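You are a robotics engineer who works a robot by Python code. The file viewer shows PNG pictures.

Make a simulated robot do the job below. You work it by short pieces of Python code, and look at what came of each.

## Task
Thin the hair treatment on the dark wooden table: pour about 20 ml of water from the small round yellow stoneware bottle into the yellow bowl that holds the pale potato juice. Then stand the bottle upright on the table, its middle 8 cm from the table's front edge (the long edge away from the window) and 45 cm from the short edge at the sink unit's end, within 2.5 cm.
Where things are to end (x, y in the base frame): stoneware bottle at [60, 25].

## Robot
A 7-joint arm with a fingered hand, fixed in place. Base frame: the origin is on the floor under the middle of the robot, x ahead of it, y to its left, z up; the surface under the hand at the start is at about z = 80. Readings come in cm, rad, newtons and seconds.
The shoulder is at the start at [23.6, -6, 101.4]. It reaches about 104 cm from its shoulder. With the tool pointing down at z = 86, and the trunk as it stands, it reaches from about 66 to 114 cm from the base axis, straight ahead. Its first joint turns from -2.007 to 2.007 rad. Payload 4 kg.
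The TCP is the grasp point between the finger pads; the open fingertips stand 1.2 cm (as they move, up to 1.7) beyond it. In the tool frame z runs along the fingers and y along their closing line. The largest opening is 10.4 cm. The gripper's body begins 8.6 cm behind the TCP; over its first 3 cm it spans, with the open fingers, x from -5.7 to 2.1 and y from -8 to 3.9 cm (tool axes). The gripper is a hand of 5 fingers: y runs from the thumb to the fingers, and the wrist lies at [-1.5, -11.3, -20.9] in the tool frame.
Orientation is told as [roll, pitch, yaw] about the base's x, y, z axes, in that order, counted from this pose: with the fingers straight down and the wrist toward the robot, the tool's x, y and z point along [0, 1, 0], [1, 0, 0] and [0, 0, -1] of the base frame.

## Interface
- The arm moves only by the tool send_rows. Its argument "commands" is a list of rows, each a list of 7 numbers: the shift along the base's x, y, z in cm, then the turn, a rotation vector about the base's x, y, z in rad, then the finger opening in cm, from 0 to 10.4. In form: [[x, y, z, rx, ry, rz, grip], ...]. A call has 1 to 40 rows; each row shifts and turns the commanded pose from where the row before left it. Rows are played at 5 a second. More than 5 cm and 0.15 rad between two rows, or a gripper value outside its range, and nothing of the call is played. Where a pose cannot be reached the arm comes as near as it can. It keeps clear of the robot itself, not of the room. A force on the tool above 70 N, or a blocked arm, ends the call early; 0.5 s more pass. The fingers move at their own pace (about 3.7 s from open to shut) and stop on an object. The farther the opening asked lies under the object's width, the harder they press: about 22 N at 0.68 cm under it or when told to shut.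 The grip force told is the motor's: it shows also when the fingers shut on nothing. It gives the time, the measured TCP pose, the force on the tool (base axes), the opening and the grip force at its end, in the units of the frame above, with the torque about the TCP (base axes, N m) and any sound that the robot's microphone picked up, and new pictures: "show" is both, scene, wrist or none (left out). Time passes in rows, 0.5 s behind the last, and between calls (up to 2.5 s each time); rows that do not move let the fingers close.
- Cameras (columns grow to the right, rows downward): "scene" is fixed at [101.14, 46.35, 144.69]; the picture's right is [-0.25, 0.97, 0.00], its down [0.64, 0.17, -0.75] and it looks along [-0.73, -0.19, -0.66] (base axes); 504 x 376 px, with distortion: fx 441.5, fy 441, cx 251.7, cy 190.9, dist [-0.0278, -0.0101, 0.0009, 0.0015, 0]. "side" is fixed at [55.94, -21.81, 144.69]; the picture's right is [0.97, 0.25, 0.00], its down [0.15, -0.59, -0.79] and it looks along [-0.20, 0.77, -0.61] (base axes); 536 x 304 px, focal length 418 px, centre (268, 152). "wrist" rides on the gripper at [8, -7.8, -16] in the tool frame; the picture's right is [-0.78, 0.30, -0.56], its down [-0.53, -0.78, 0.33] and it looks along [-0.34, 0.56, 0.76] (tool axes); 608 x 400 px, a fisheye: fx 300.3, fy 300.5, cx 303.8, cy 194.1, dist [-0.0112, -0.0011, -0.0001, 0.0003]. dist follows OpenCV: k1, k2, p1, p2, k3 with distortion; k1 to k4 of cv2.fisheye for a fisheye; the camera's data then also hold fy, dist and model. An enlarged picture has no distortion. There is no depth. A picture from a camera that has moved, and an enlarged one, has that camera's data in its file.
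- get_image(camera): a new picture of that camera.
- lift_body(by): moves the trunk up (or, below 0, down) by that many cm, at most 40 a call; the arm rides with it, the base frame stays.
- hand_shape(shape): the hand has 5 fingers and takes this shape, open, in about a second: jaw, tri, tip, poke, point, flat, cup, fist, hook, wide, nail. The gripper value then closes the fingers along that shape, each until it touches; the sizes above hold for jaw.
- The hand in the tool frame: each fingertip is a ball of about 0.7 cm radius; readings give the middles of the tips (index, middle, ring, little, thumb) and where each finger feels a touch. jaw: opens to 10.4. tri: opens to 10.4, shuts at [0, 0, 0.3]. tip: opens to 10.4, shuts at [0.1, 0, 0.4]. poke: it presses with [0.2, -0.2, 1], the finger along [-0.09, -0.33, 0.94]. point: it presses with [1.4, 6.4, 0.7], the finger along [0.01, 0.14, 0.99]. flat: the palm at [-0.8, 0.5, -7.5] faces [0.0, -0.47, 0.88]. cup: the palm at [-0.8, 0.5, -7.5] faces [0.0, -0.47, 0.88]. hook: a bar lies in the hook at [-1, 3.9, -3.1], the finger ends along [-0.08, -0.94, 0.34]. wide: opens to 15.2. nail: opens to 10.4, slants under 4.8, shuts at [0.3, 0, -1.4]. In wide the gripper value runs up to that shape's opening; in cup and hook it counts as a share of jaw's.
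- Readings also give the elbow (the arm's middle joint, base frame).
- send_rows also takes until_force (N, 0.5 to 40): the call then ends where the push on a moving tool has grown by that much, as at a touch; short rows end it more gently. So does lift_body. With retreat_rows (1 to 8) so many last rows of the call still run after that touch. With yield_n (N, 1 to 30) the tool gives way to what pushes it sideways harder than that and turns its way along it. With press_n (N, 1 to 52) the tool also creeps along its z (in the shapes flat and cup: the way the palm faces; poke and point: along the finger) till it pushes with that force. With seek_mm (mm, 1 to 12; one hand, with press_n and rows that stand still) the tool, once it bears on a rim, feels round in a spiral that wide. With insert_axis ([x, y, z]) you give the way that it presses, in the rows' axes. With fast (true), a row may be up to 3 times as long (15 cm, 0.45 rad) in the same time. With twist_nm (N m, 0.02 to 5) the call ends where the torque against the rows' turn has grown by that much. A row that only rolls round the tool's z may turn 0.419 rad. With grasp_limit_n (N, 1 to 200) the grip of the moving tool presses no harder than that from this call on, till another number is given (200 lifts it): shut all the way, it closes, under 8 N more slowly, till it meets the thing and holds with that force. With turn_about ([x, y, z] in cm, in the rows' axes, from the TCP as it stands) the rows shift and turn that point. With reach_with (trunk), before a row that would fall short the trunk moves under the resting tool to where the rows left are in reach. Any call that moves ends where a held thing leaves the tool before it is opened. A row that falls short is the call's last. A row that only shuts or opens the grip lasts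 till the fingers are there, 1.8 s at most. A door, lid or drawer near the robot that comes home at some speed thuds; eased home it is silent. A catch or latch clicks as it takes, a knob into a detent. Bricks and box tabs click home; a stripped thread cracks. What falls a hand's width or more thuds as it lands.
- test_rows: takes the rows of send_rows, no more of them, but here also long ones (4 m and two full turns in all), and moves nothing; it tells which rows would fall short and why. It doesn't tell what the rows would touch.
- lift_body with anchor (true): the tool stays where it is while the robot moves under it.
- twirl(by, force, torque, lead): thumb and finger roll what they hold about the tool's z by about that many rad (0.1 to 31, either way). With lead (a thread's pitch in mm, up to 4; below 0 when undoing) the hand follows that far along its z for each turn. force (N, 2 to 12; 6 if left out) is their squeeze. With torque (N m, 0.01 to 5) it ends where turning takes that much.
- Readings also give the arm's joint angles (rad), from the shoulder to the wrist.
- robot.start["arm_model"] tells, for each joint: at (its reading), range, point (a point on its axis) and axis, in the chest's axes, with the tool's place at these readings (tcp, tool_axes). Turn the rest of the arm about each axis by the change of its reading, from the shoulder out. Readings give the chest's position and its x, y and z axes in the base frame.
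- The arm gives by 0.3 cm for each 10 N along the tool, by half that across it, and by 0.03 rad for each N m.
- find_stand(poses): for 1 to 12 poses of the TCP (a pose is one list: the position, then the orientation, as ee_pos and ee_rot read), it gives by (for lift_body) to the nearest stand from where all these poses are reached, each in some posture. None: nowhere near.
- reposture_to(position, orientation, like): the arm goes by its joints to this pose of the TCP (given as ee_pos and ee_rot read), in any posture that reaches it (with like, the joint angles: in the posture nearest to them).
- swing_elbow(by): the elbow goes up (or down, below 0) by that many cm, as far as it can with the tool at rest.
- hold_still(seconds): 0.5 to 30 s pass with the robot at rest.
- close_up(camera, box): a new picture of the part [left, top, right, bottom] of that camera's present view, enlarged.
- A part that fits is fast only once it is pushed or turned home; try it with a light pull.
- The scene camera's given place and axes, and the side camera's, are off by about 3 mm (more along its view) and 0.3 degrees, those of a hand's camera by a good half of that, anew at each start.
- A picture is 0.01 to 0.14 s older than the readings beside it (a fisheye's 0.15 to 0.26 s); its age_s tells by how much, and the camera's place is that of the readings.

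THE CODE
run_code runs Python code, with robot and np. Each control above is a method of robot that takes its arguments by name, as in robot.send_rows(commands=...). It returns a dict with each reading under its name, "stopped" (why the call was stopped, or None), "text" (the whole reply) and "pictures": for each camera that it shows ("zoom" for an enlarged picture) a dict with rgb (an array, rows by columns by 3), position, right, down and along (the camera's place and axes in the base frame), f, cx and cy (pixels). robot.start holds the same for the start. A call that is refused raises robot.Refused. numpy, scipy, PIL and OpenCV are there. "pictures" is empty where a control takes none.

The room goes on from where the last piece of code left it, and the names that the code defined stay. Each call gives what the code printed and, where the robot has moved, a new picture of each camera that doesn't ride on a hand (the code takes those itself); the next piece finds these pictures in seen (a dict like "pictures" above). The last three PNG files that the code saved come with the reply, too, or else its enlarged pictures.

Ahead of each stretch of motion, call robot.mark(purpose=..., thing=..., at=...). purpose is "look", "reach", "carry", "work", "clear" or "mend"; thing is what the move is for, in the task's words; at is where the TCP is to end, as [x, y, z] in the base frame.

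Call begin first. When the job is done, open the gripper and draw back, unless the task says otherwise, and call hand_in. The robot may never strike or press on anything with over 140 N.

Request:
begin()

```text
The code runs in /workdir/runs/start0.
time_s: 0.0
ee_pos: [34.59, 50.79, 106.24]
ee_rot: [-0.001, 0.002, 0.001]
contact_force: [-0.8, 0.4, 0.2]
torque: [0.0, 0.0, 0.0]
gripper_width: 10.36
gripper_force: 0.0
shape: jaw
fingertips: [[0.66, 5.79, 0.36], [-1.06, 5.9, 0.38], [-2.79, 5.89, -0.02], [-4.31, 5.64, -1.9], [0.0, -5.9, 0.24]]
joint angles: [-1.065, 0.456, 0.705, 1.625, 2.201, -1.412, -1.124]
elbow: [31.63, 13.93, 138.07]
trunk travel left (down, up): [-54.9, 36.1]
chest position: [23.63, 0.19, 101.49]
chest axes: [[1.0, 0.0004, -0.0007], [-0.0004, 1.0, -0.0007], [0.0007, 0.0007, 1.0]]
at 0 s; pictures: scene, side
```

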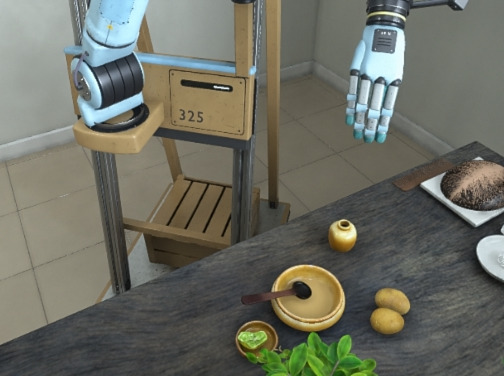

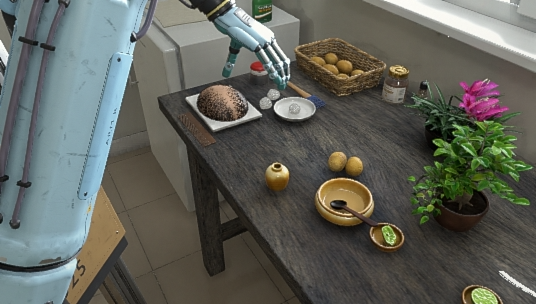

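```python
import json
print(robot.start.keys())
print(robot.start['arm_model'])
for k,v in robot.start['pictures'].items():
    print(k,{a:b for a,b in v.items() if a!='rgb'})
z1=robot.close_up(camera='scene',box=[310,205,374,265])
z2=robot.close_up(camera='side',box=[245,150,309,200])
z3=robot.close_up(camera='scene',box=[230,250,360,360])
for z in (z1,z2,z3):
    print({a:b for a,b in z['pictures']['zoom'].items() if a!='rgb'}, z['pictures']['zoom']['rgb'].shape)
```

```text
dict_keys(['stopped', 'text', 'time_s', 'ee_pos', 'ee_rot', 'contact_force', 'torque', 'gripper_width', 'gripper_force', 'shape', 'fingertips', 'joint angles', 'elbow', 'trunk travel left (down, up)', 'chest position', 'chest axes', 'pictures', 'arm_model'])
{'at': [-1.06465, 0.45518, 0.70424, 1.6249, 2.20086, -1.41162, -1.12469], 'range': [[-1.95477, 1.95477], [-0.31416, 2.70526], [-2.56563, 2.56563], [0.03491, 2.56563], [-2.86234, 2.86234], [-2.00713, 2.00713], [-3.00197, 3.00197]], 'point': [[-0.06, -6.06, -9.95], [-0.07, -6.07, 0.05], [2.64, -1.18, 11.48], [8.01, 13.87, 36.81], [5.85, 26.32, 35.73], [-0.42, 49.09, 25.94], [3.8, 49.09, 20.35]], 'axis': [[0.0007, 0.0007, -1.0], [-0.8746, 0.4849, -0.0003], [0.2125, 0.3839, 0.8986], [-0.9487, -0.1393, 0.2839], [-0.2453, 0.8907, -0.3826], [0.7202, 0.4316, 0.5431], [0.6019, 0.0007, -0.7986]], 'slides': [False, False, False, False, False, False, False], 'tcp': [10.93, 50.61, 5.02], 'tool_axes': [[-0.0006, 1.0, 0.0005], [1.0, 0.0006, 0.0], [0.0, 0.0005, -1.0]]}
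scene {'position': array([101.14,  46.35, 144.69]), 'right': array([-0.2518,  0.9678,  0.    ]), 'down': array([ 0.6359,  0.1654, -0.7539]), 'along': array([-0.7296, -0.1898, -0.657 ]), 'f': 441.5, 'cx': 251.7, 'cy': 190.9, 'fy': 441.0, 'dist': array([-0.0278, -0.0101,  0.0009,  0.0015,  0.    ]), 'model': 'radial', 'age_s': 0.068}
wrist {'position': array([ 26.98,  58.74, 122.09]), 'right': array([ 0.2996, -0.7744,  0.5574]), 'down': array([-0.7763, -0.5373, -0.3294]), 'along': array([ 0.5545, -0.334 , -0.7622]), 'f': 300.3, 'cx': 303.8, 'cy': 194.1, 'fy': 300.5, 'dist': array([-0.0112, -0.0011, -0.0001,  0.0003]), 'model': 'fisheye', 'age_s': 0.208}
side {'position': array([ 55.94, -21.81, 144.69]), 'right': array([0.9678, 0.2518, 0.    ]), 'down': array([ 0.1528, -0.5872, -0.7949]), 'along': array([-0.2002,  0.7693, -0.6067]), 'f': 417.6, 'cx': 268.0, 'cy': 152.0, 'age_s': 0.118}
{'position': array([101.14,  46.35, 144.69]), 'right': array([-0.2518,  0.9678,  0.    ]), 'down': array([ 0.6359,  0.1654, -0.7539]), 'along': array([-0.7296, -0.1898, -0.657 ]), 'f': 2761.6, 'cx': -313.3, 'cy': -88.5, 'age_s': 0.068} (376, 504, 3)
{'position': array([ 55.94, -21.81, 144.69]), 'right': array([0.9678, 0.2518, 0.    ]), 'down': array([ 0.1528, -0.5872, -0.7949]), 'along': array([-0.2002,  0.7693, -0.6067]), 'f': 2539.1, 'cx': 213.3, 'cy': 12.2, 'age_s': 0.118} (304, 536, 3)
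{'position': array([101.14,  46.35, 144.69]), 'right': array([-0.2518,  0.9678,  0.    ]), 'down': array([ 0.6359,  0.1654, -0.7539]), 'along': array([-0.7296, -0.1898, -0.657 ]), 'f': 1498.8, 'cx': 104.4, 'cy': -201.0, 'age_s': 0.068} (376, 504, 3)
at 0 s; pictures: 002_zoom.png, 003_zoom.png, 004_zoom.png
```

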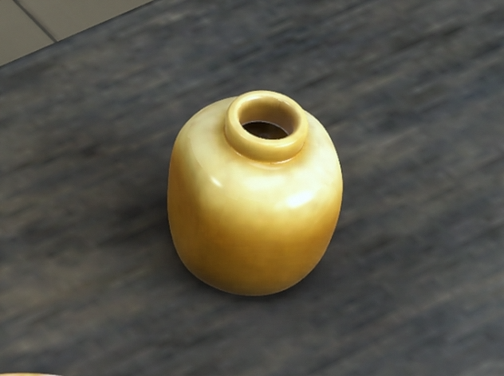

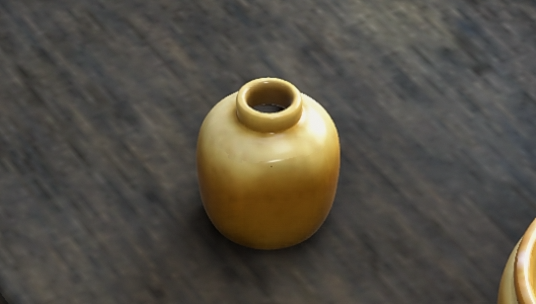

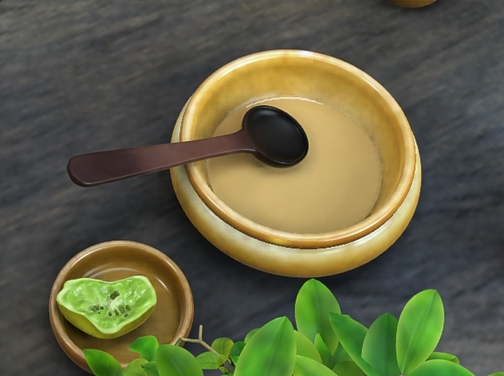

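```python
from PIL import Image
import cv2
Z1=z1['pictures']['zoom'];Z2=z2['pictures']['zoom'];Z3=z3['pictures']['zoom']
def ray(c,u,v):
    fy=c.get('fy',c['f'])
    K=np.array([[c['f'],0,c['cx']],[0,fy,c['cy']],[0,0,1]])
    if c.get('model')=='fisheye':
        p=cv2.fisheye.undistortPoints(np.array([[[u,v]]],float),K,np.array(c['dist']))[0,0]
    elif c.get('model')=='radial':
        p=cv2.undistortPoints(np.array([[[u,v]]],float),K,np.array(c['dist']))[0,0]
    else:
        p=[(u-c['cx'])/c['f'],(v-c['cy'])/fy]
    d=np.array(c['right'])*p[0]+np.array(c['down'])*p[1]+np.array(c['along'])
    return np.array(c['position'],float),d/np.linalg.norm(d)
def proj(c,P):
    P=np.atleast_2d(np.array(P,float))-c['position']
    X=np.stack([P@c['right'],P@c['down'],P@c['along']],1)
    fy=c.get('fy',c['f'])
    K=np.array([[c['f'],0,c['cx']],[0,fy,c['cy']],[0,0,1]])
    if c.get('model')=='fisheye':
        return cv2.fisheye.projectPoints(X[None],np.zeros(3),np.zeros(3),K,np.array(c['dist']))[0][0]
    d=np.array(c['dist']) if c.get('model')=='radial' else np.zeros(5)
    return cv2.projectPoints(X,np.zeros(3),np.zeros(3),K,d)[0][:,0]
def tri(*obs):
    A=np.zeros((3,3));b=np.zeros(3);R=[]
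    for c,u,v in obs:
        o,d=ray(c,u,v);M=np.eye(3)-np.outer(d,d);A+=M;b+=M@o;R.append((o,M))
    P=np.linalg.solve(A,b)
    return P.round(2),[round(np.linalg.norm(M@(P-o)),2) for o,M in R]
def onz(c,u,v,z):
    o,d=ray(c,u,v);return (o+d*(z-o[2])/d[2]).round(2)
print('mouth',tri((Z1,266.5,116),(Z2,269,96)))
z4=robot.close_up(camera='side',box=[305,168,415,258]);Z4=z4['pictures']['zoom']
print({a:b for a,b in Z4.items() if a!='rgb'})
S=robot.start['pictures']
Image.fromarray(S['wrist']['rgb']).resize((1216,800),Image.LANCZOS).save('w.png')
Image.fromarray(S['side']['rgb']).resize((1608,912),Image.LANCZOS).save('s.png')
Image.fromarray(Z4['rgb']).resize((1072,608),Image.LANCZOS).save('z4.png')
```

```text
mouth (array([39.84, 48.56, 85.53]), [np.float64(0.2), np.float64(0.2)])
{'position': array([ 55.94, -21.81, 144.69]), 'right': array([0.9678, 0.2518, 0.    ]), 'down': array([ 0.1528, -0.5872, -0.7949]), 'along': array([-0.2002,  0.7693, -0.6067]), 'f': 1410.6, 'cx': -42.8, 'cy': -54.0, 'age_s': 0.118}
at 0 s; pictures: w.png, s.png, z4.png
```

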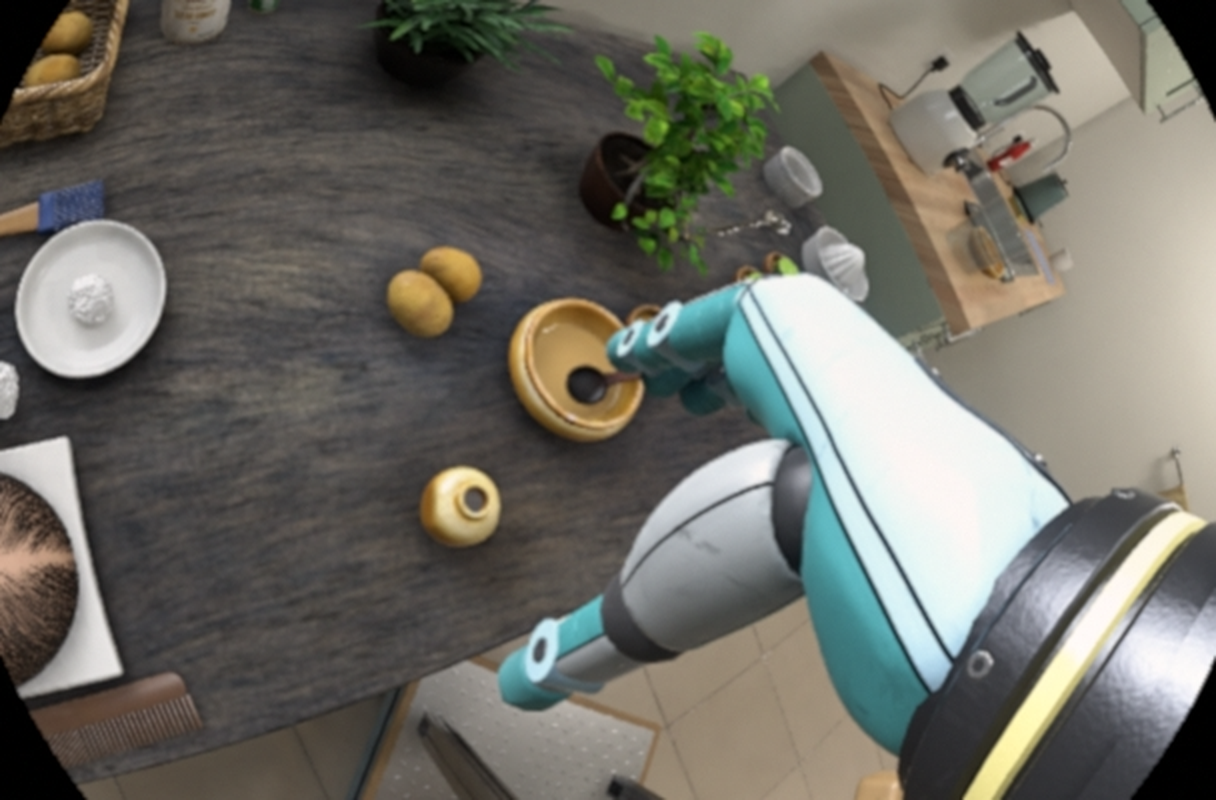

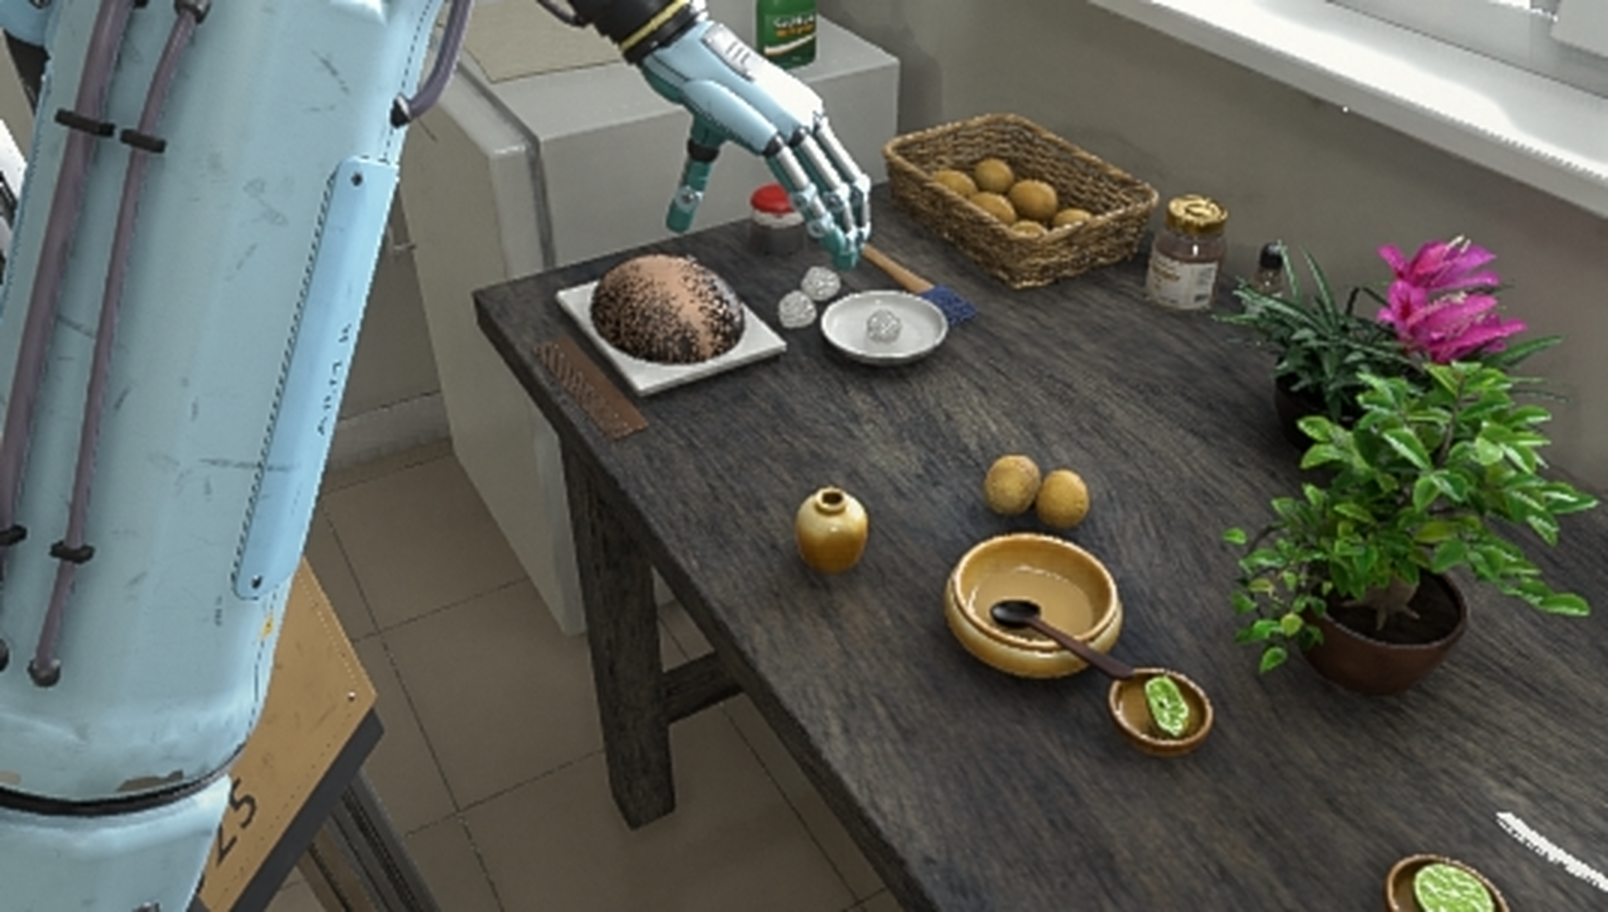

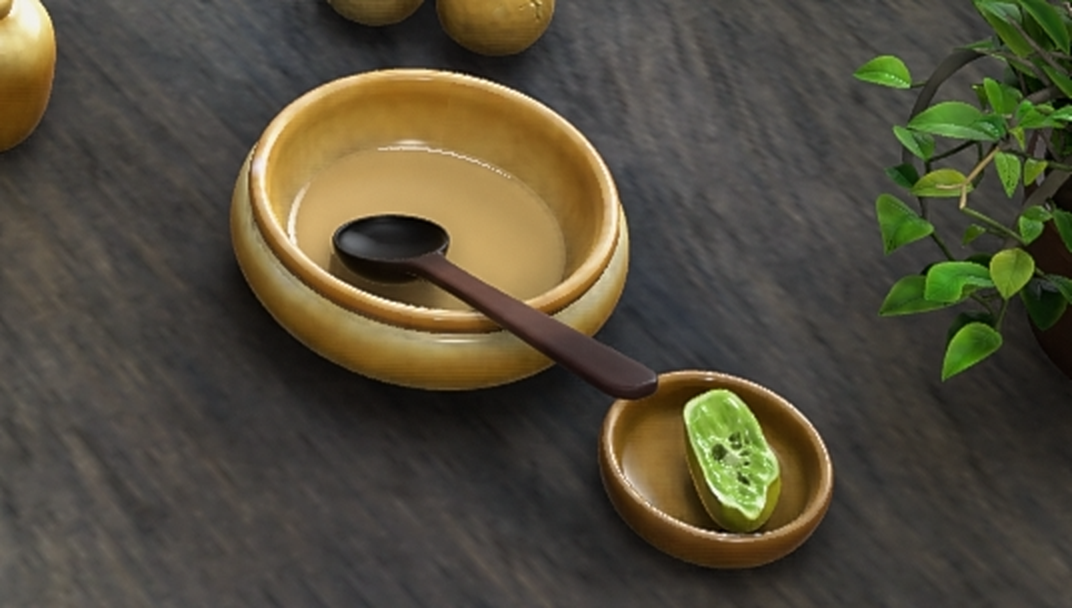

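```python
def zoom(cam,box,name=None,sc=2):
    z=robot.close_up(camera=cam,box=box)['pictures']['zoom']
    if name:
        im=Image.fromarray(z['rgb']);im.resize((im.width*sc,im.height*sc),Image.LANCZOS).save(name)
    return z
Z5=zoom('wrist',[195,225,265,280],'z5.png')
Z6=zoom('wrist',[240,140,340,230],'z6.png')
for Z in (Z5,Z6):print({a:b for a,b in Z.items() if a!='rgb'},Z['rgb'].shape)
Image.fromarray(S['scene']['rgb']).resize((1512,1128),Image.LANCZOS).save('sc.png')
```

```text
{'position': array([ 26.98,  58.74, 122.09]), 'right': array([ 0.2996, -0.7744,  0.5574]), 'down': array([-0.7763, -0.5373, -0.3294]), 'along': array([ 0.5545, -0.334 , -0.7622]), 'f': 2268.1, 'cx': 895.6, 'cy': -163.8, 'age_s': 0.208} (608, 608, 3)
{'position': array([ 26.98,  58.74, 122.09]), 'right': array([ 0.2996, -0.7744,  0.5574]), 'down': array([-0.7763, -0.5373, -0.3294]), 'along': array([ 0.5545, -0.334 , -0.7622]), 'f': 1783.6, 'cx': 389.5, 'cy': 360.0, 'age_s': 0.208} (608, 608, 3)
at 0 s; pictures: z5.png, z6.png, sc.png
```

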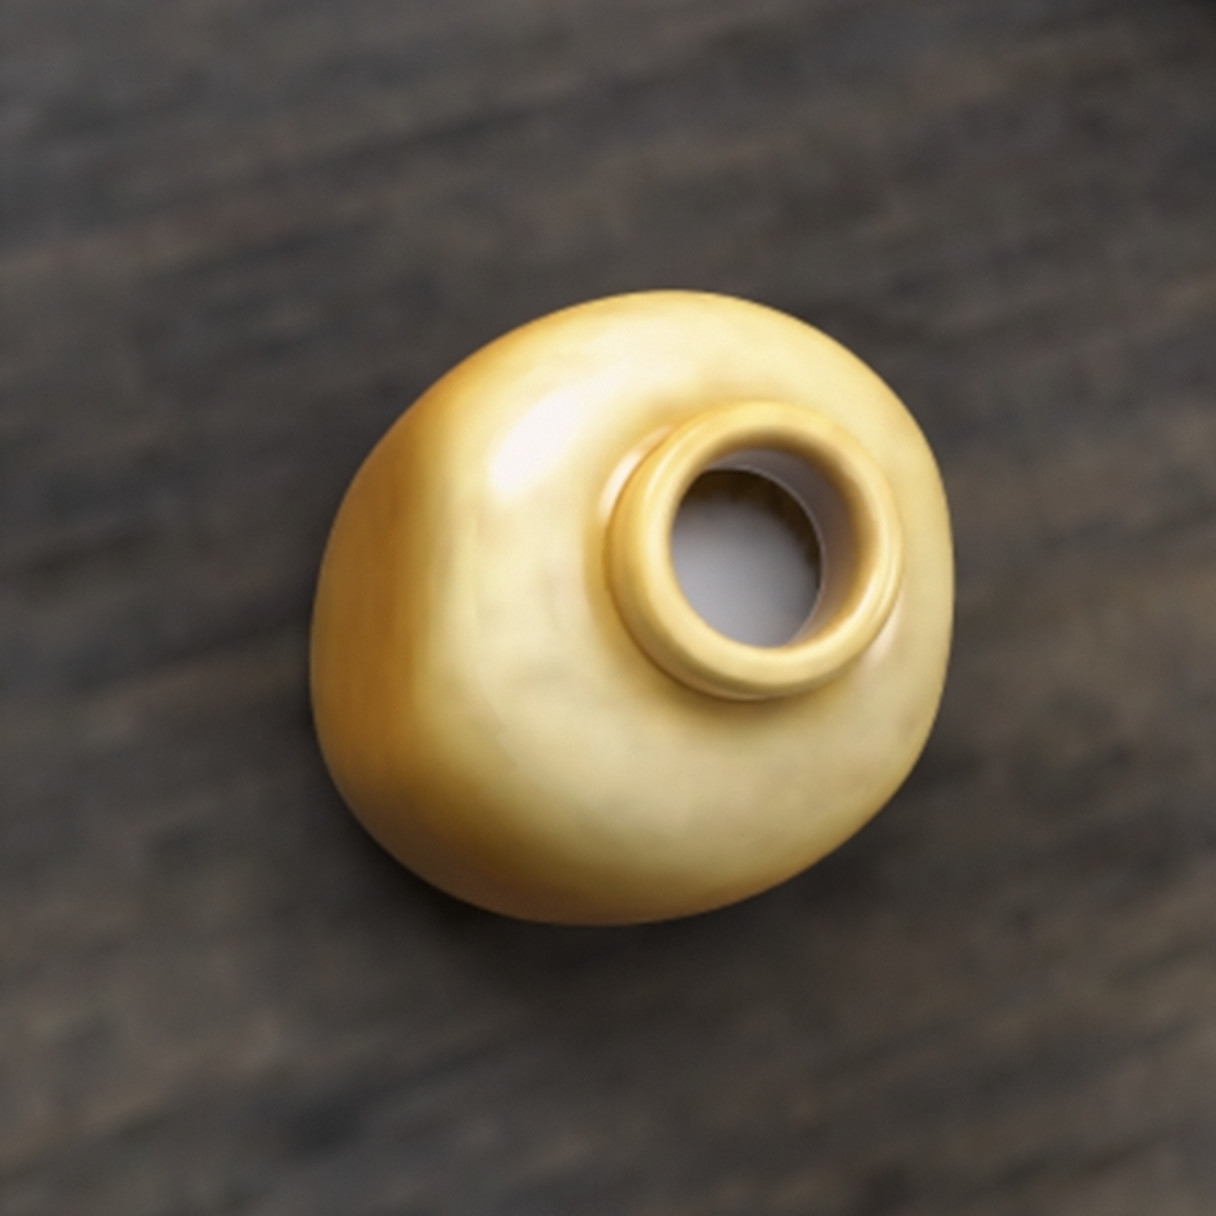

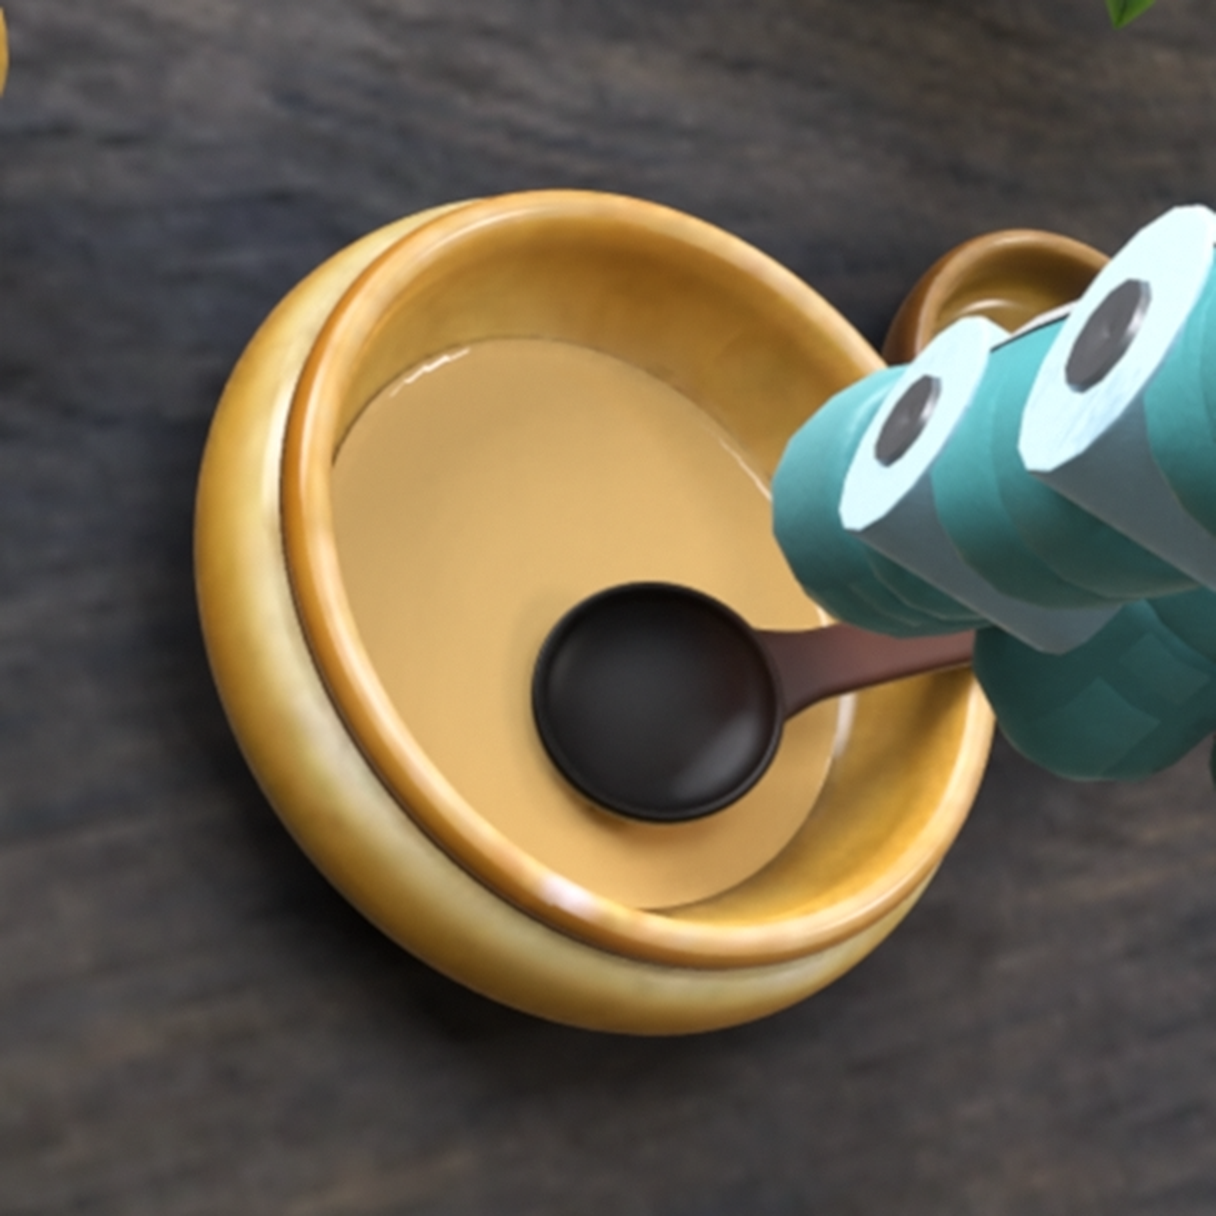

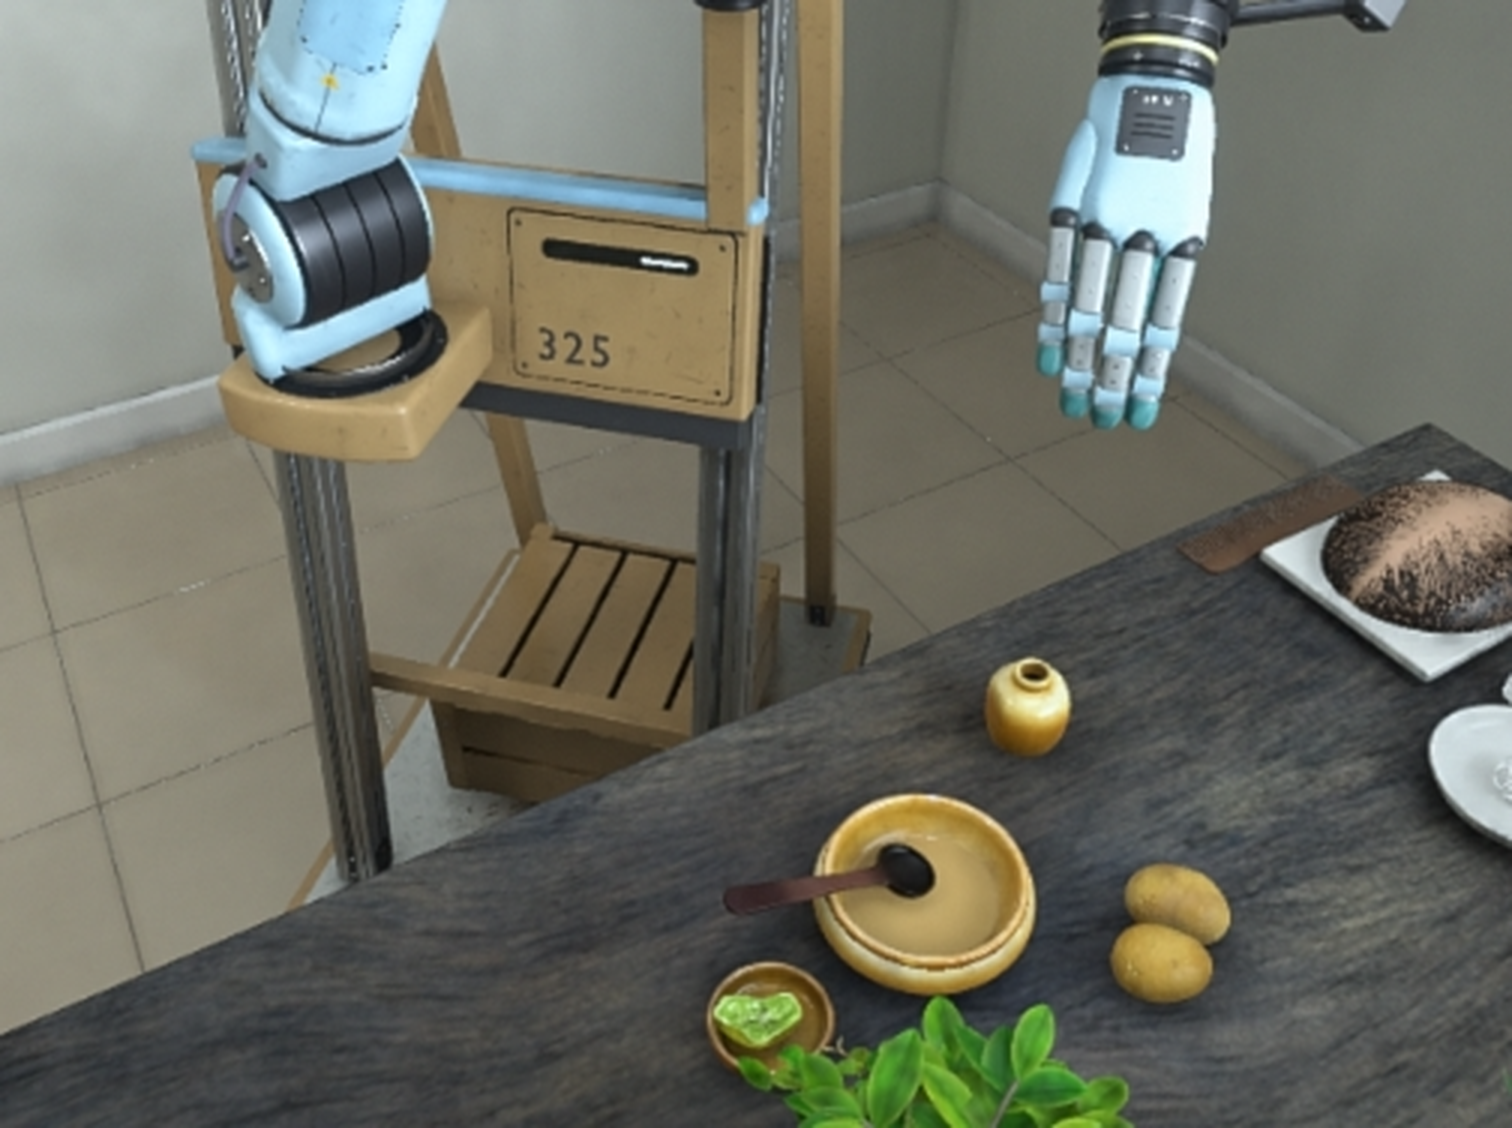

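```python
def h(u,v,s=2): return ((u+.5)/s-.5,(v+.5)/s-.5)
print('mouth',tri((Z1,266.5,116),(Z2,269,96),(Z5,*h(770,544))))
print('mouth',tri((Z1,266.5,116),(Z5,*h(770,544))),tri((Z2,269,96),(Z5,*h(770,544))))
sc,sd,wr=S['scene'],S['side'],S['wrist']
print('corner',tri((sc,*h(1429,423,3)),(sd,*h(474,292,3))))
print('tile',tri((sc,*h(1260,553,3)),(sd,*h(640,392,3)),(wr,*h(121,672))))
print('tile',tri((sc,*h(1426,676,3)),(sd,*h(785,346,3)),(wr,*h(67,437))))
print('comb',tri((sc,*h(1212,572,3)),(sd,*h(647,426,3)),(wr,*h(180,674))))
print('spoon bowl',tri((Z3,275,134),(Z4,*h(391,238)),(Z6,*h(659,700))))
print('spoon end',tri((Z3,69,170),(Z4,*h(648,390))))
for p in [(0,1035),(500,822),(1000,607),(1429,423)]: print(onz(sc,*h(*p,3),79.7))
for p in [(474,292),(700,590),(940,905)]: print(onz(sd,*h(*p,3),79.7))
from scipy.optimize import least_squares
def circfit(obs,x0):
    def res(x):
        r=[]
        for c,pts in obs:
            for p in pts:
                o,d=ray(c,*p);P=o+d*(x[2]-o[2])/d[2]
                r.append(np.hypot(*(P[:2]-x[:2]))-x[3])
        return r
    s=least_squares(res,x0);return s.x.round(2),np.round(s.fun,2)
rim=[(Z3,[(290,55),(187,128),(411,160),(312,240),(230,72),(370,87),(215,204),(385,212)]),
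     (Z4,[h(*p) for p in [(410,75),(260,180),(611,215),(450,320),(310,97),(550,115),(320,275),(580,280)]]),
     (Z6,[h(*p) for p in [(560,205),(310,500),(720,940),(400,260),(400,750),(560,890),(930,840),(780,280)]])]
print('rim',circfit(rim,[58,42,84,6]))
liq=[(Z3,[(285,97),(320,102),(240,105),(362,126),(382,175),(208,170)]),
     (Z4,[h(*p) for p in [(410,147),(500,172),(291,220),(330,167),(565,245),(550,208)]]),
     (Z6,[h(*p) for p in [(520,337),(400,380),(340,450),(680,390),(760,480),(835,760),(770,860),(670,907)]])]
print('liq',circfit(liq,[58,42,82,5]))
```

```text
mouth (array([39.9 , 48.59, 85.55]), [np.float64(0.2), np.float64(0.22), np.float64(0.09)])
mouth (array([40.01, 48.54, 85.41]), [np.float64(0.06), np.float64(0.06)]) (array([39.81, 48.65, 85.71]), [np.float64(0.1), np.float64(0.1)])
corner (array([-5.62, 79.15, 79.53]), [np.float64(0.18), np.float64(0.18)])
tile (array([18.38, 64.07, 81.09]), [np.float64(0.33), np.float64(0.22), np.float64(0.15)])
tile (array([29.02, 74.72, 81.18]), [np.float64(0.38), np.float64(0.22), np.float64(0.26)])
comb (array([20.28, 60.68, 80.07]), [np.float64(0.25), np.float64(0.24), np.float64(0.06)])
spoon bowl (array([54.61, 43.26, 82.66]), [np.float64(0.23), np.float64(0.28), np.float64(0.14)])
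spoon end (array([62.13, 34.65, 86.85]), [np.float64(0.18), np.float64(0.18)])
[75.94 -2.43 79.7 ]
[55.48 18.17 79.7 ]
[28.07 45.64 79.7 ]
[-5.   78.94 79.7 ]
[-5.69 79.18 79.7 ]
[31.01 42.69 79.7 ]
[52.93 20.97 79.7 ]
rim (array([55.78, 44.5 , 83.88,  5.46]), array([-0.16,  0.14, -0.12,  0.12, -0.18, -0.46,  0.27, -0.06,  0.17,
        0.3 , -0.4 ,  0.  ,  0.41, -0.1 ,  0.14, -0.33,  0.13,  0.02,
       -0.06,  0.13, -0.04, -0.13,  0.04,  0.19]))
liq (array([55.73, 44.41, 81.76,  4.37]), array([-0.19, -0.19,  0.08, -0.07, -0.11,  0.04,  0.15, -0.18,  0.23,
        0.24, -0.31, -0.16,  0.19,  0.07,  0.05,  0.24,  0.03,  0.09,
       -0.07, -0.12]))
at 0 s; pictures: none, as the robot has not moved
```

```python
def sil(Z,seed):
    im=Z['rgb'].astype(float)
    m=((im[...,0]-im[...,2])>22)|(im.sum(2)>560)
    m=cv2.morphologyEx(m.astype(np.uint8),cv2.MORPH_OPEN,np.ones((5,5),np.uint8))
    cs,_=cv2.findContours(m,cv2.RETR_EXTERNAL,cv2.CHAIN_APPROX_NONE)
    c=[c for c in cs if cv2.pointPolygonTest(c,seed,False)>0][0]
    return c[:,0].astype(float)
C1=sil(Z1,(255,220));C2=sil(Z2,(268,190));C5=sil(Z5,(270,330))
mouths=[(266.5,116),(269,96),h(770,544)]
zs=np.arange(79.0,86.1,0.15)
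import scipy.spatial as sp
prof=[]
for Z,C,mo in zip((Z1,Z2,Z5),(C1,C2,C5),mouths):
    ctr=onz(Z,*mo,85.55)
    print(ctr)
    rs=[ray(Z,*p) for p in C];o=rs[0][0];D=np.array([r[1] for r in rs])
    pr=[]
    for z in zs:
        P=o+D*((z-o[2])/D[:,2])[:,None]
        pr.append(np.hypot(*(P[:,:2]-ctr[:2]).T).min())
    prof.append(pr)
for z,*p in zip(zs,*prof):print(round(z,2),np.round(p,2))
ims=[]
for Z,C in zip((Z1,Z2,Z5),(C1,C2,C5)):
    im=Z['rgb'].copy()
    for p in C.astype(int): im[p[1],p[0]]=(255,0,0)
    ims.append(cv2.resize(im,(int(im.shape[1]*500/im.shape[0]),500)))
Image.fromarray(np.hstack(ims)).save('sil.png')
```

```text
[40.13 48.48 85.55]
[39.69 48.78 85.55]
[39.96 48.64 85.55]
79.0 [1.28 1.14 1.87]
79.15 [1.41 1.3  1.91]
79.3 [1.55 1.46 1.96]
79.45 [1.68 1.62 2.01]
79.6 [1.82 1.78 2.06]
79.75 [1.95 1.94 2.11]
79.9 [2.09 2.09 2.15]
80.05 [2.17 2.21 2.19]
80.2 [2.23 2.27 2.24]
80.35 [2.27 2.34 2.28]
80.5 [2.32 2.4  2.33]
80.65 [2.35 2.44 2.37]
80.8 [2.38 2.48 2.41]
80.95 [2.42 2.52 2.45]
81.1 [2.44 2.55 2.49]
81.25 [2.48 2.56 2.53]
81.4 [2.5  2.58 2.57]
81.55 [2.51 2.6  2.61]
81.7 [2.53 2.62 2.65]
81.85 [2.55 2.64 2.68]
82.0 [2.55 2.66 2.69]
82.15 [2.56 2.67 2.71]
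82.3 [2.57 2.68 2.72]
82.45 [2.58 2.69 2.73]
82.6 [2.59 2.7  2.74]
82.75 [2.59 2.69 2.74]
82.9 [2.6  2.68 2.73]
83.05 [2.6  2.67 2.73]
83.2 [2.59 2.66 2.71]
83.35 [2.55 2.64 2.67]
83.5 [2.49 2.61 2.6 ]
83.65 [2.43 2.56 2.54]
83.8 [2.38 2.5  2.47]
83.95 [2.33 2.4  2.4 ]
84.1 [2.26 2.28 2.33]
84.25 [2.18 2.15 2.27]
84.4 [2.04 2.01 2.2 ]
84.55 [1.91 1.87 2.13]
84.7 [1.78 1.74 2.06]
84.85 [1.65 1.62 2.  ]
85.0 [1.53 1.51 1.93]
85.15 [1.41 1.4  1.86]
85.3 [1.3  1.3  1.79]
85.45 [1.18 1.2  1.72]
85.6 [1.05 1.05 1.65]
85.75 [0.9  0.86 1.58]
85.9 [0.74 0.68 1.51]
86.05 [0.58 0.49 1.44]
at 0 s; pictures: none, as the robot has not moved
```

```python
ZP1=zoom('side',[390,100,536,240]);ZP2=zoom('wrist',[280,5,400,145]);ZP3=zoom('scene',[230,300,390,376])
def green(Z):
    im=Z['rgb'].astype(float);m=(im[...,1]>im[...,0]*1.08+4)&(im[...,1]>im[...,2]*1.3+4)
    return cv2.dilate(m.astype(np.uint8),np.ones((5,5),np.uint8))>0
g=np.mgrid[58:95:0.5,25:65:0.5,84:115:0.5].reshape(3,-1).T
ok=np.ones(len(g),bool)
for Z,out in ((ZP1,False),(ZP2,False),(ZP3,True)):
    P=g-Z['position'];u=Z['f']*(P@Z['right'])/(P@Z['along'])+Z['cx'];v=Z['f']*(P@Z['down'])/(P@Z['along'])+Z['cy']
    m=green(Z);H,W=m.shape;ins=(u>=0)&(u<W-1)&(v>=0)&(v<H-1)
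    val=np.where(v>=H-1,out,False);val[ins]=m[v[ins].round().astype(int),u[ins].round().astype(int)]
    ok&=val
plant=g[ok];print(len(plant))
for z in range(84,114,2):
    p=plant[(plant[:,2]>=z)&(plant[:,2]<z+2)]
    if len(p):
        d=np.hypot(p[:,0]-56,p[:,1]-44.5);print(z,len(p),p[d.argmin()],d.min().round(1),p[:,1].min(),p[:,1].max())
print('potatoes',tri((sc,*h(1178,903,3)),(sd,*h(1013,485,3))),tri((sc,*h(1162,963,3)),(sd,*h(1063,498,3))))
print('dish',tri((Z3,122,308),(Z4,*h(718,457))))
BOXS=[266,260,350,323];BOXD=[302,172,391,222]
R0s=zoom('scene',BOXS,'r0s.png');R0d=zoom('side',BOXD,'r0d.png')
ZM=zoom('wrist',[226,238,250,262],'zm.png',1)
```

```text
18659
84 582 [69.  42.  85.5] 13.2 40.5 64.5
86 1262 [68.  44.5 86.5] 12.0 38.0 64.5
88 2085 [67.  46.  89.5] 11.1 38.5 64.5
90 2675 [67. 46. 90.] 11.1 41.0 64.5
92 3201 [69.5 46.  93. ] 13.6 39.5 64.5
94 3110 [69.5 46.  94. ] 13.6 39.0 64.5
96 2563 [71.  46.  96.5] 15.1 40.5 64.5
98 1851 [72. 46. 98.] 16.1 42.0 56.5
100 1061 [ 73.5  46.  100. ] 17.6 42.5 54.0
102 269 [ 74.5  46.5 102. ] 18.6 44.0 53.0
potatoes (array([52.43, 58.41, 81.74]), [np.float64(0.18), np.float64(0.18)]) (array([56.53, 57.7 , 81.72]), [np.float64(0.26), np.float64(0.26)])
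dish (array([64.92, 37.97, 81.17]), [np.float64(0.28), np.float64(0.28)])
at 0 s; pictures: r0s.png, r0d.png, zm.png
```

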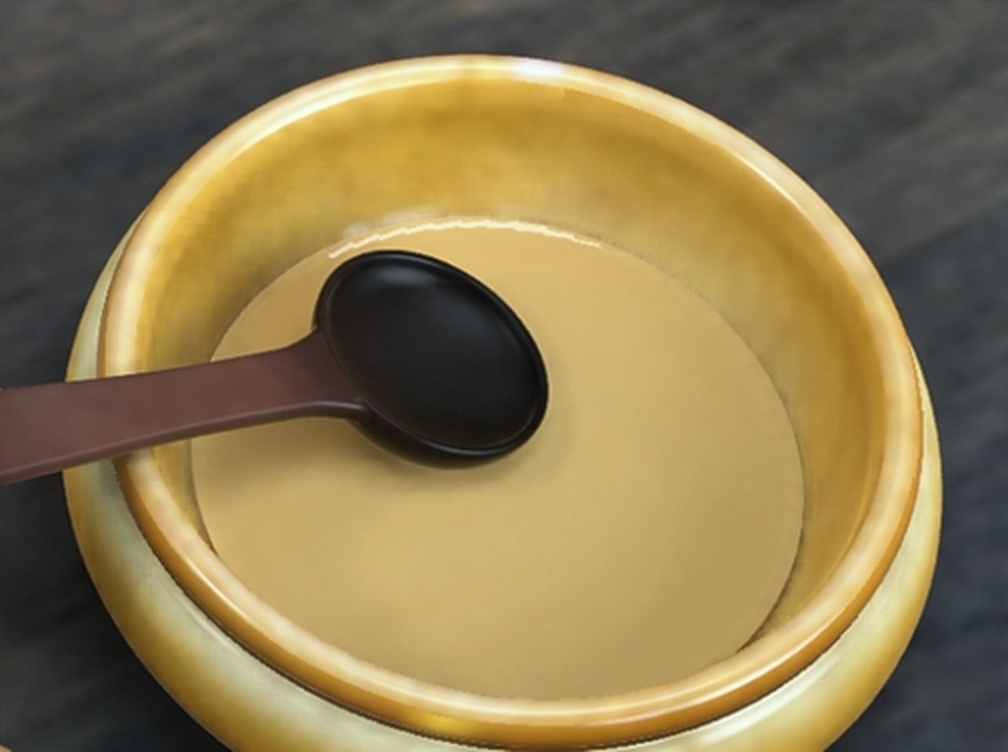

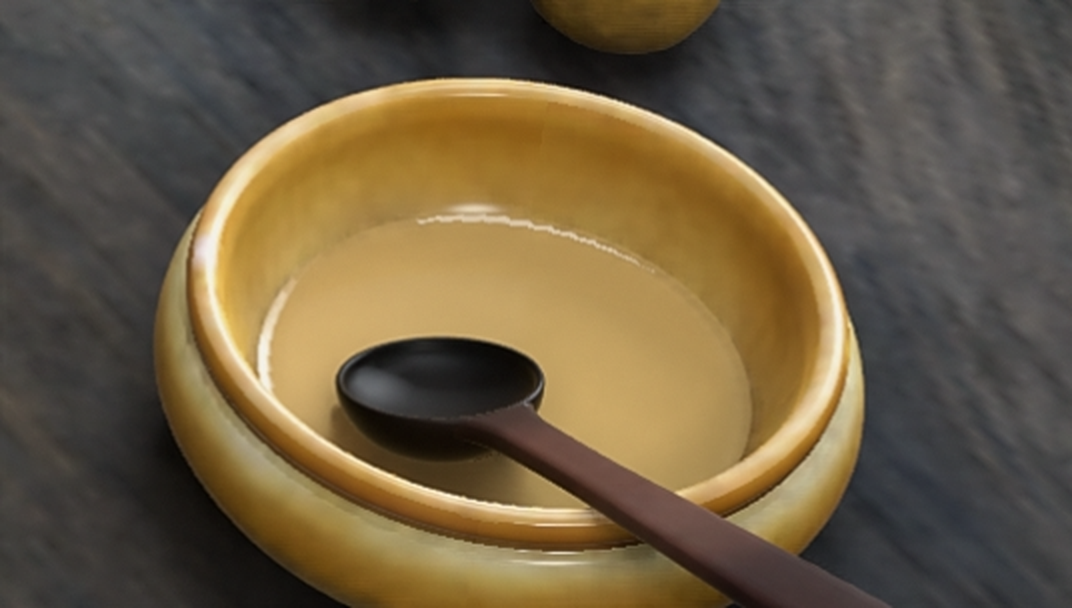

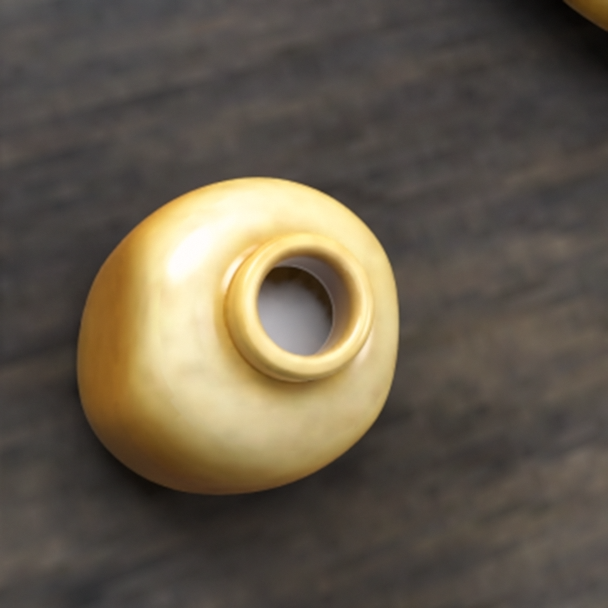

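```python
from scipy.spatial.transform import Rotation as Rot, Slerp
R0=np.array([[0,1,0],[1,0,0],[0,0,-1.]]).T
def Rtool(yaw,a):
    # a: pitch of tool z under horizontal; f = direction yaw+90
    return Rot.from_euler('z',yaw,degrees=True)*Rot.from_euler('x',90-a,degrees=True)
def fvec(yaw): return np.array([-np.sin(np.radians(yaw)),np.cos(np.radians(yaw)),0])
print((Rtool(0,50).as_matrix()@R0).round(2))
cur=dict(p=np.array(robot.start['ee_pos']),R=Rot.from_euler('xyz',robot.start['ee_rot']))
def rows_from(poses,p=None,R=None):
    p=cur['p'] if p is None else p;R=cur['R'] if R is None else R
    rows=[]
    for q,Q,g in poses:
        rows.append([*map(float,np.array(q)-p),*map(float,(Q*R.inv()).as_rotvec()),float(g)]);p=np.array(q,float);R=Q
    return rows
for yaw in (0,15,30,45):
    f=fvec(yaw);G=np.array([39.95,48.6,82.7]);Rg=Rtool(yaw,50);zt=(Rg.as_matrix()@R0)[:,2]
    L=np.array([57.7,45.5,88.6])
    poses=[(G-7*zt,Rg,9),(G,Rg,9),(G+[0,0,7],Rg,5),(L,Rg,5),(L-2*f,Rtool(yaw,95),5),(L-3*f,Rtool(yaw,140),5),(L-3*f,Rtool(yaw,165),5),(L,Rg,5),([60,25,92],Rg,5),([60,25,82.7],Rg,5)]
    r=robot.test_rows(commands=rows_from(poses));print(yaw,r['text'],r.keys())
```

```text
[[ 0.    1.    0.  ]
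 [ 0.77  0.    0.64]
 [ 0.64  0.   -0.77]]
0 would fall short: row 9, 10 (row 9: joint 4 at its end (1 is at the shoulder); short by 0.8 cm and 0.0 rad; the last pose is in reach with the trunk moved by 5.0 cm; with reach_with the robot looks for a place from which the rows are in reach)
fingertips at the last pose, as now bent (base frame): [[65.8, 25.5, 82.9], [65.9, 24.3, 81.8], [65.9, 22.7, 81.0], [65.7, 20.4, 81.5], [54.1, 25.0, 82.6]] dict_keys(['stopped', 'text', 'would fall short', 'fingertips at the last pose, as now bent (base frame)', 'pictures'])
15 every row is in reach
fingertips at the last pose, as now bent (base frame): [[65.4, 27.0, 82.9], [65.8, 25.8, 81.8], [66.2, 24.3, 81.0], [66.6, 22.0, 81.5], [54.2, 23.5, 82.6]] dict_keys(['stopped', 'text', 'every row is in reach', 'fingertips at the last pose, as now bent (base frame)', 'pictures'])
30 every row is in reach
fingertips at the last pose, as now bent (base frame): [[64.7, 28.3, 82.9], [65.4, 27.3, 81.8], [66.2, 26.0, 81.0], [67.2, 23.8, 81.5], [54.8, 22.1, 82.6]] dict_keys(['stopped', 'text', 'every row is in reach', 'fingertips at the last pose, as now bent (base frame)', 'pictures'])
45 every row is in reach
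fingertips at the last pose, as now bent (base frame): [[63.6, 29.4, 82.9], [64.6, 28.6, 81.8], [65.7, 27.5, 81.0], [67.2, 25.7, 81.5], [55.7, 20.8, 82.6]] dict_keys(['stopped', 'text', 'every row is in reach', 'fingertips at the last pose, as now bent (base frame)', 'pictures'])
at 0 s; pictures: scene, side
```

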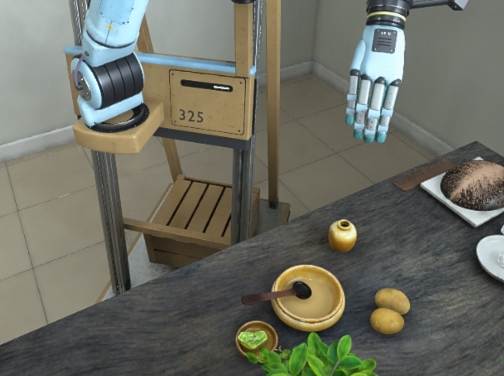

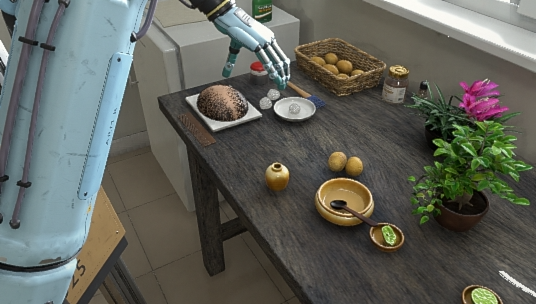

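```python
robot.mark(purpose='reach',thing='small round yellow stoneware bottle',at=[39.95,48.6,82.8])
r=robot.hand_shape(shape='tri');print(r['text'])
zoom('side',[190,0,320,100],'a.png');zoom('scene',[300,30,450,150],'b.png')
w=robot.get_image(camera='wrist')['pictures']['wrist'];Image.fromarray(w['rgb']).resize((1216,800),Image.LANCZOS).save('w.png')
```

```text
time_s: 0.9
ee_pos: [34.61, 50.77, 106.26]
ee_rot: [-0.002, 0.002, 0.0]
contact_force: [-0.2, 0.0, -0.1]
torque: [0.06, 0.05, 0.0]
gripper_width: 10.21
gripper_force: 0.1
shape: tri
fingertips: [[0.78, 5.87, 0.24], [-0.87, 5.92, 0.38], [-2.52, -0.68, -5.01], [-3.54, -0.96, -5.54], [0.0, -5.9, 0.24]]
joint angles: [-1.065, 0.456, 0.705, 1.623, 2.201, -1.412, -1.126]
elbow: [31.63, 13.93, 138.07]
trunk travel left (down, up): [-54.9, 36.1]
chest position: [23.62, 0.18, 101.49]
chest axes: [[1.0, 0.0, -0.0007], [0.0, 1.0, -0.0007], [0.0007, 0.0007, 1.0]]
at 1 s; pictures: scene, side, a.png, b.png, w.png
```

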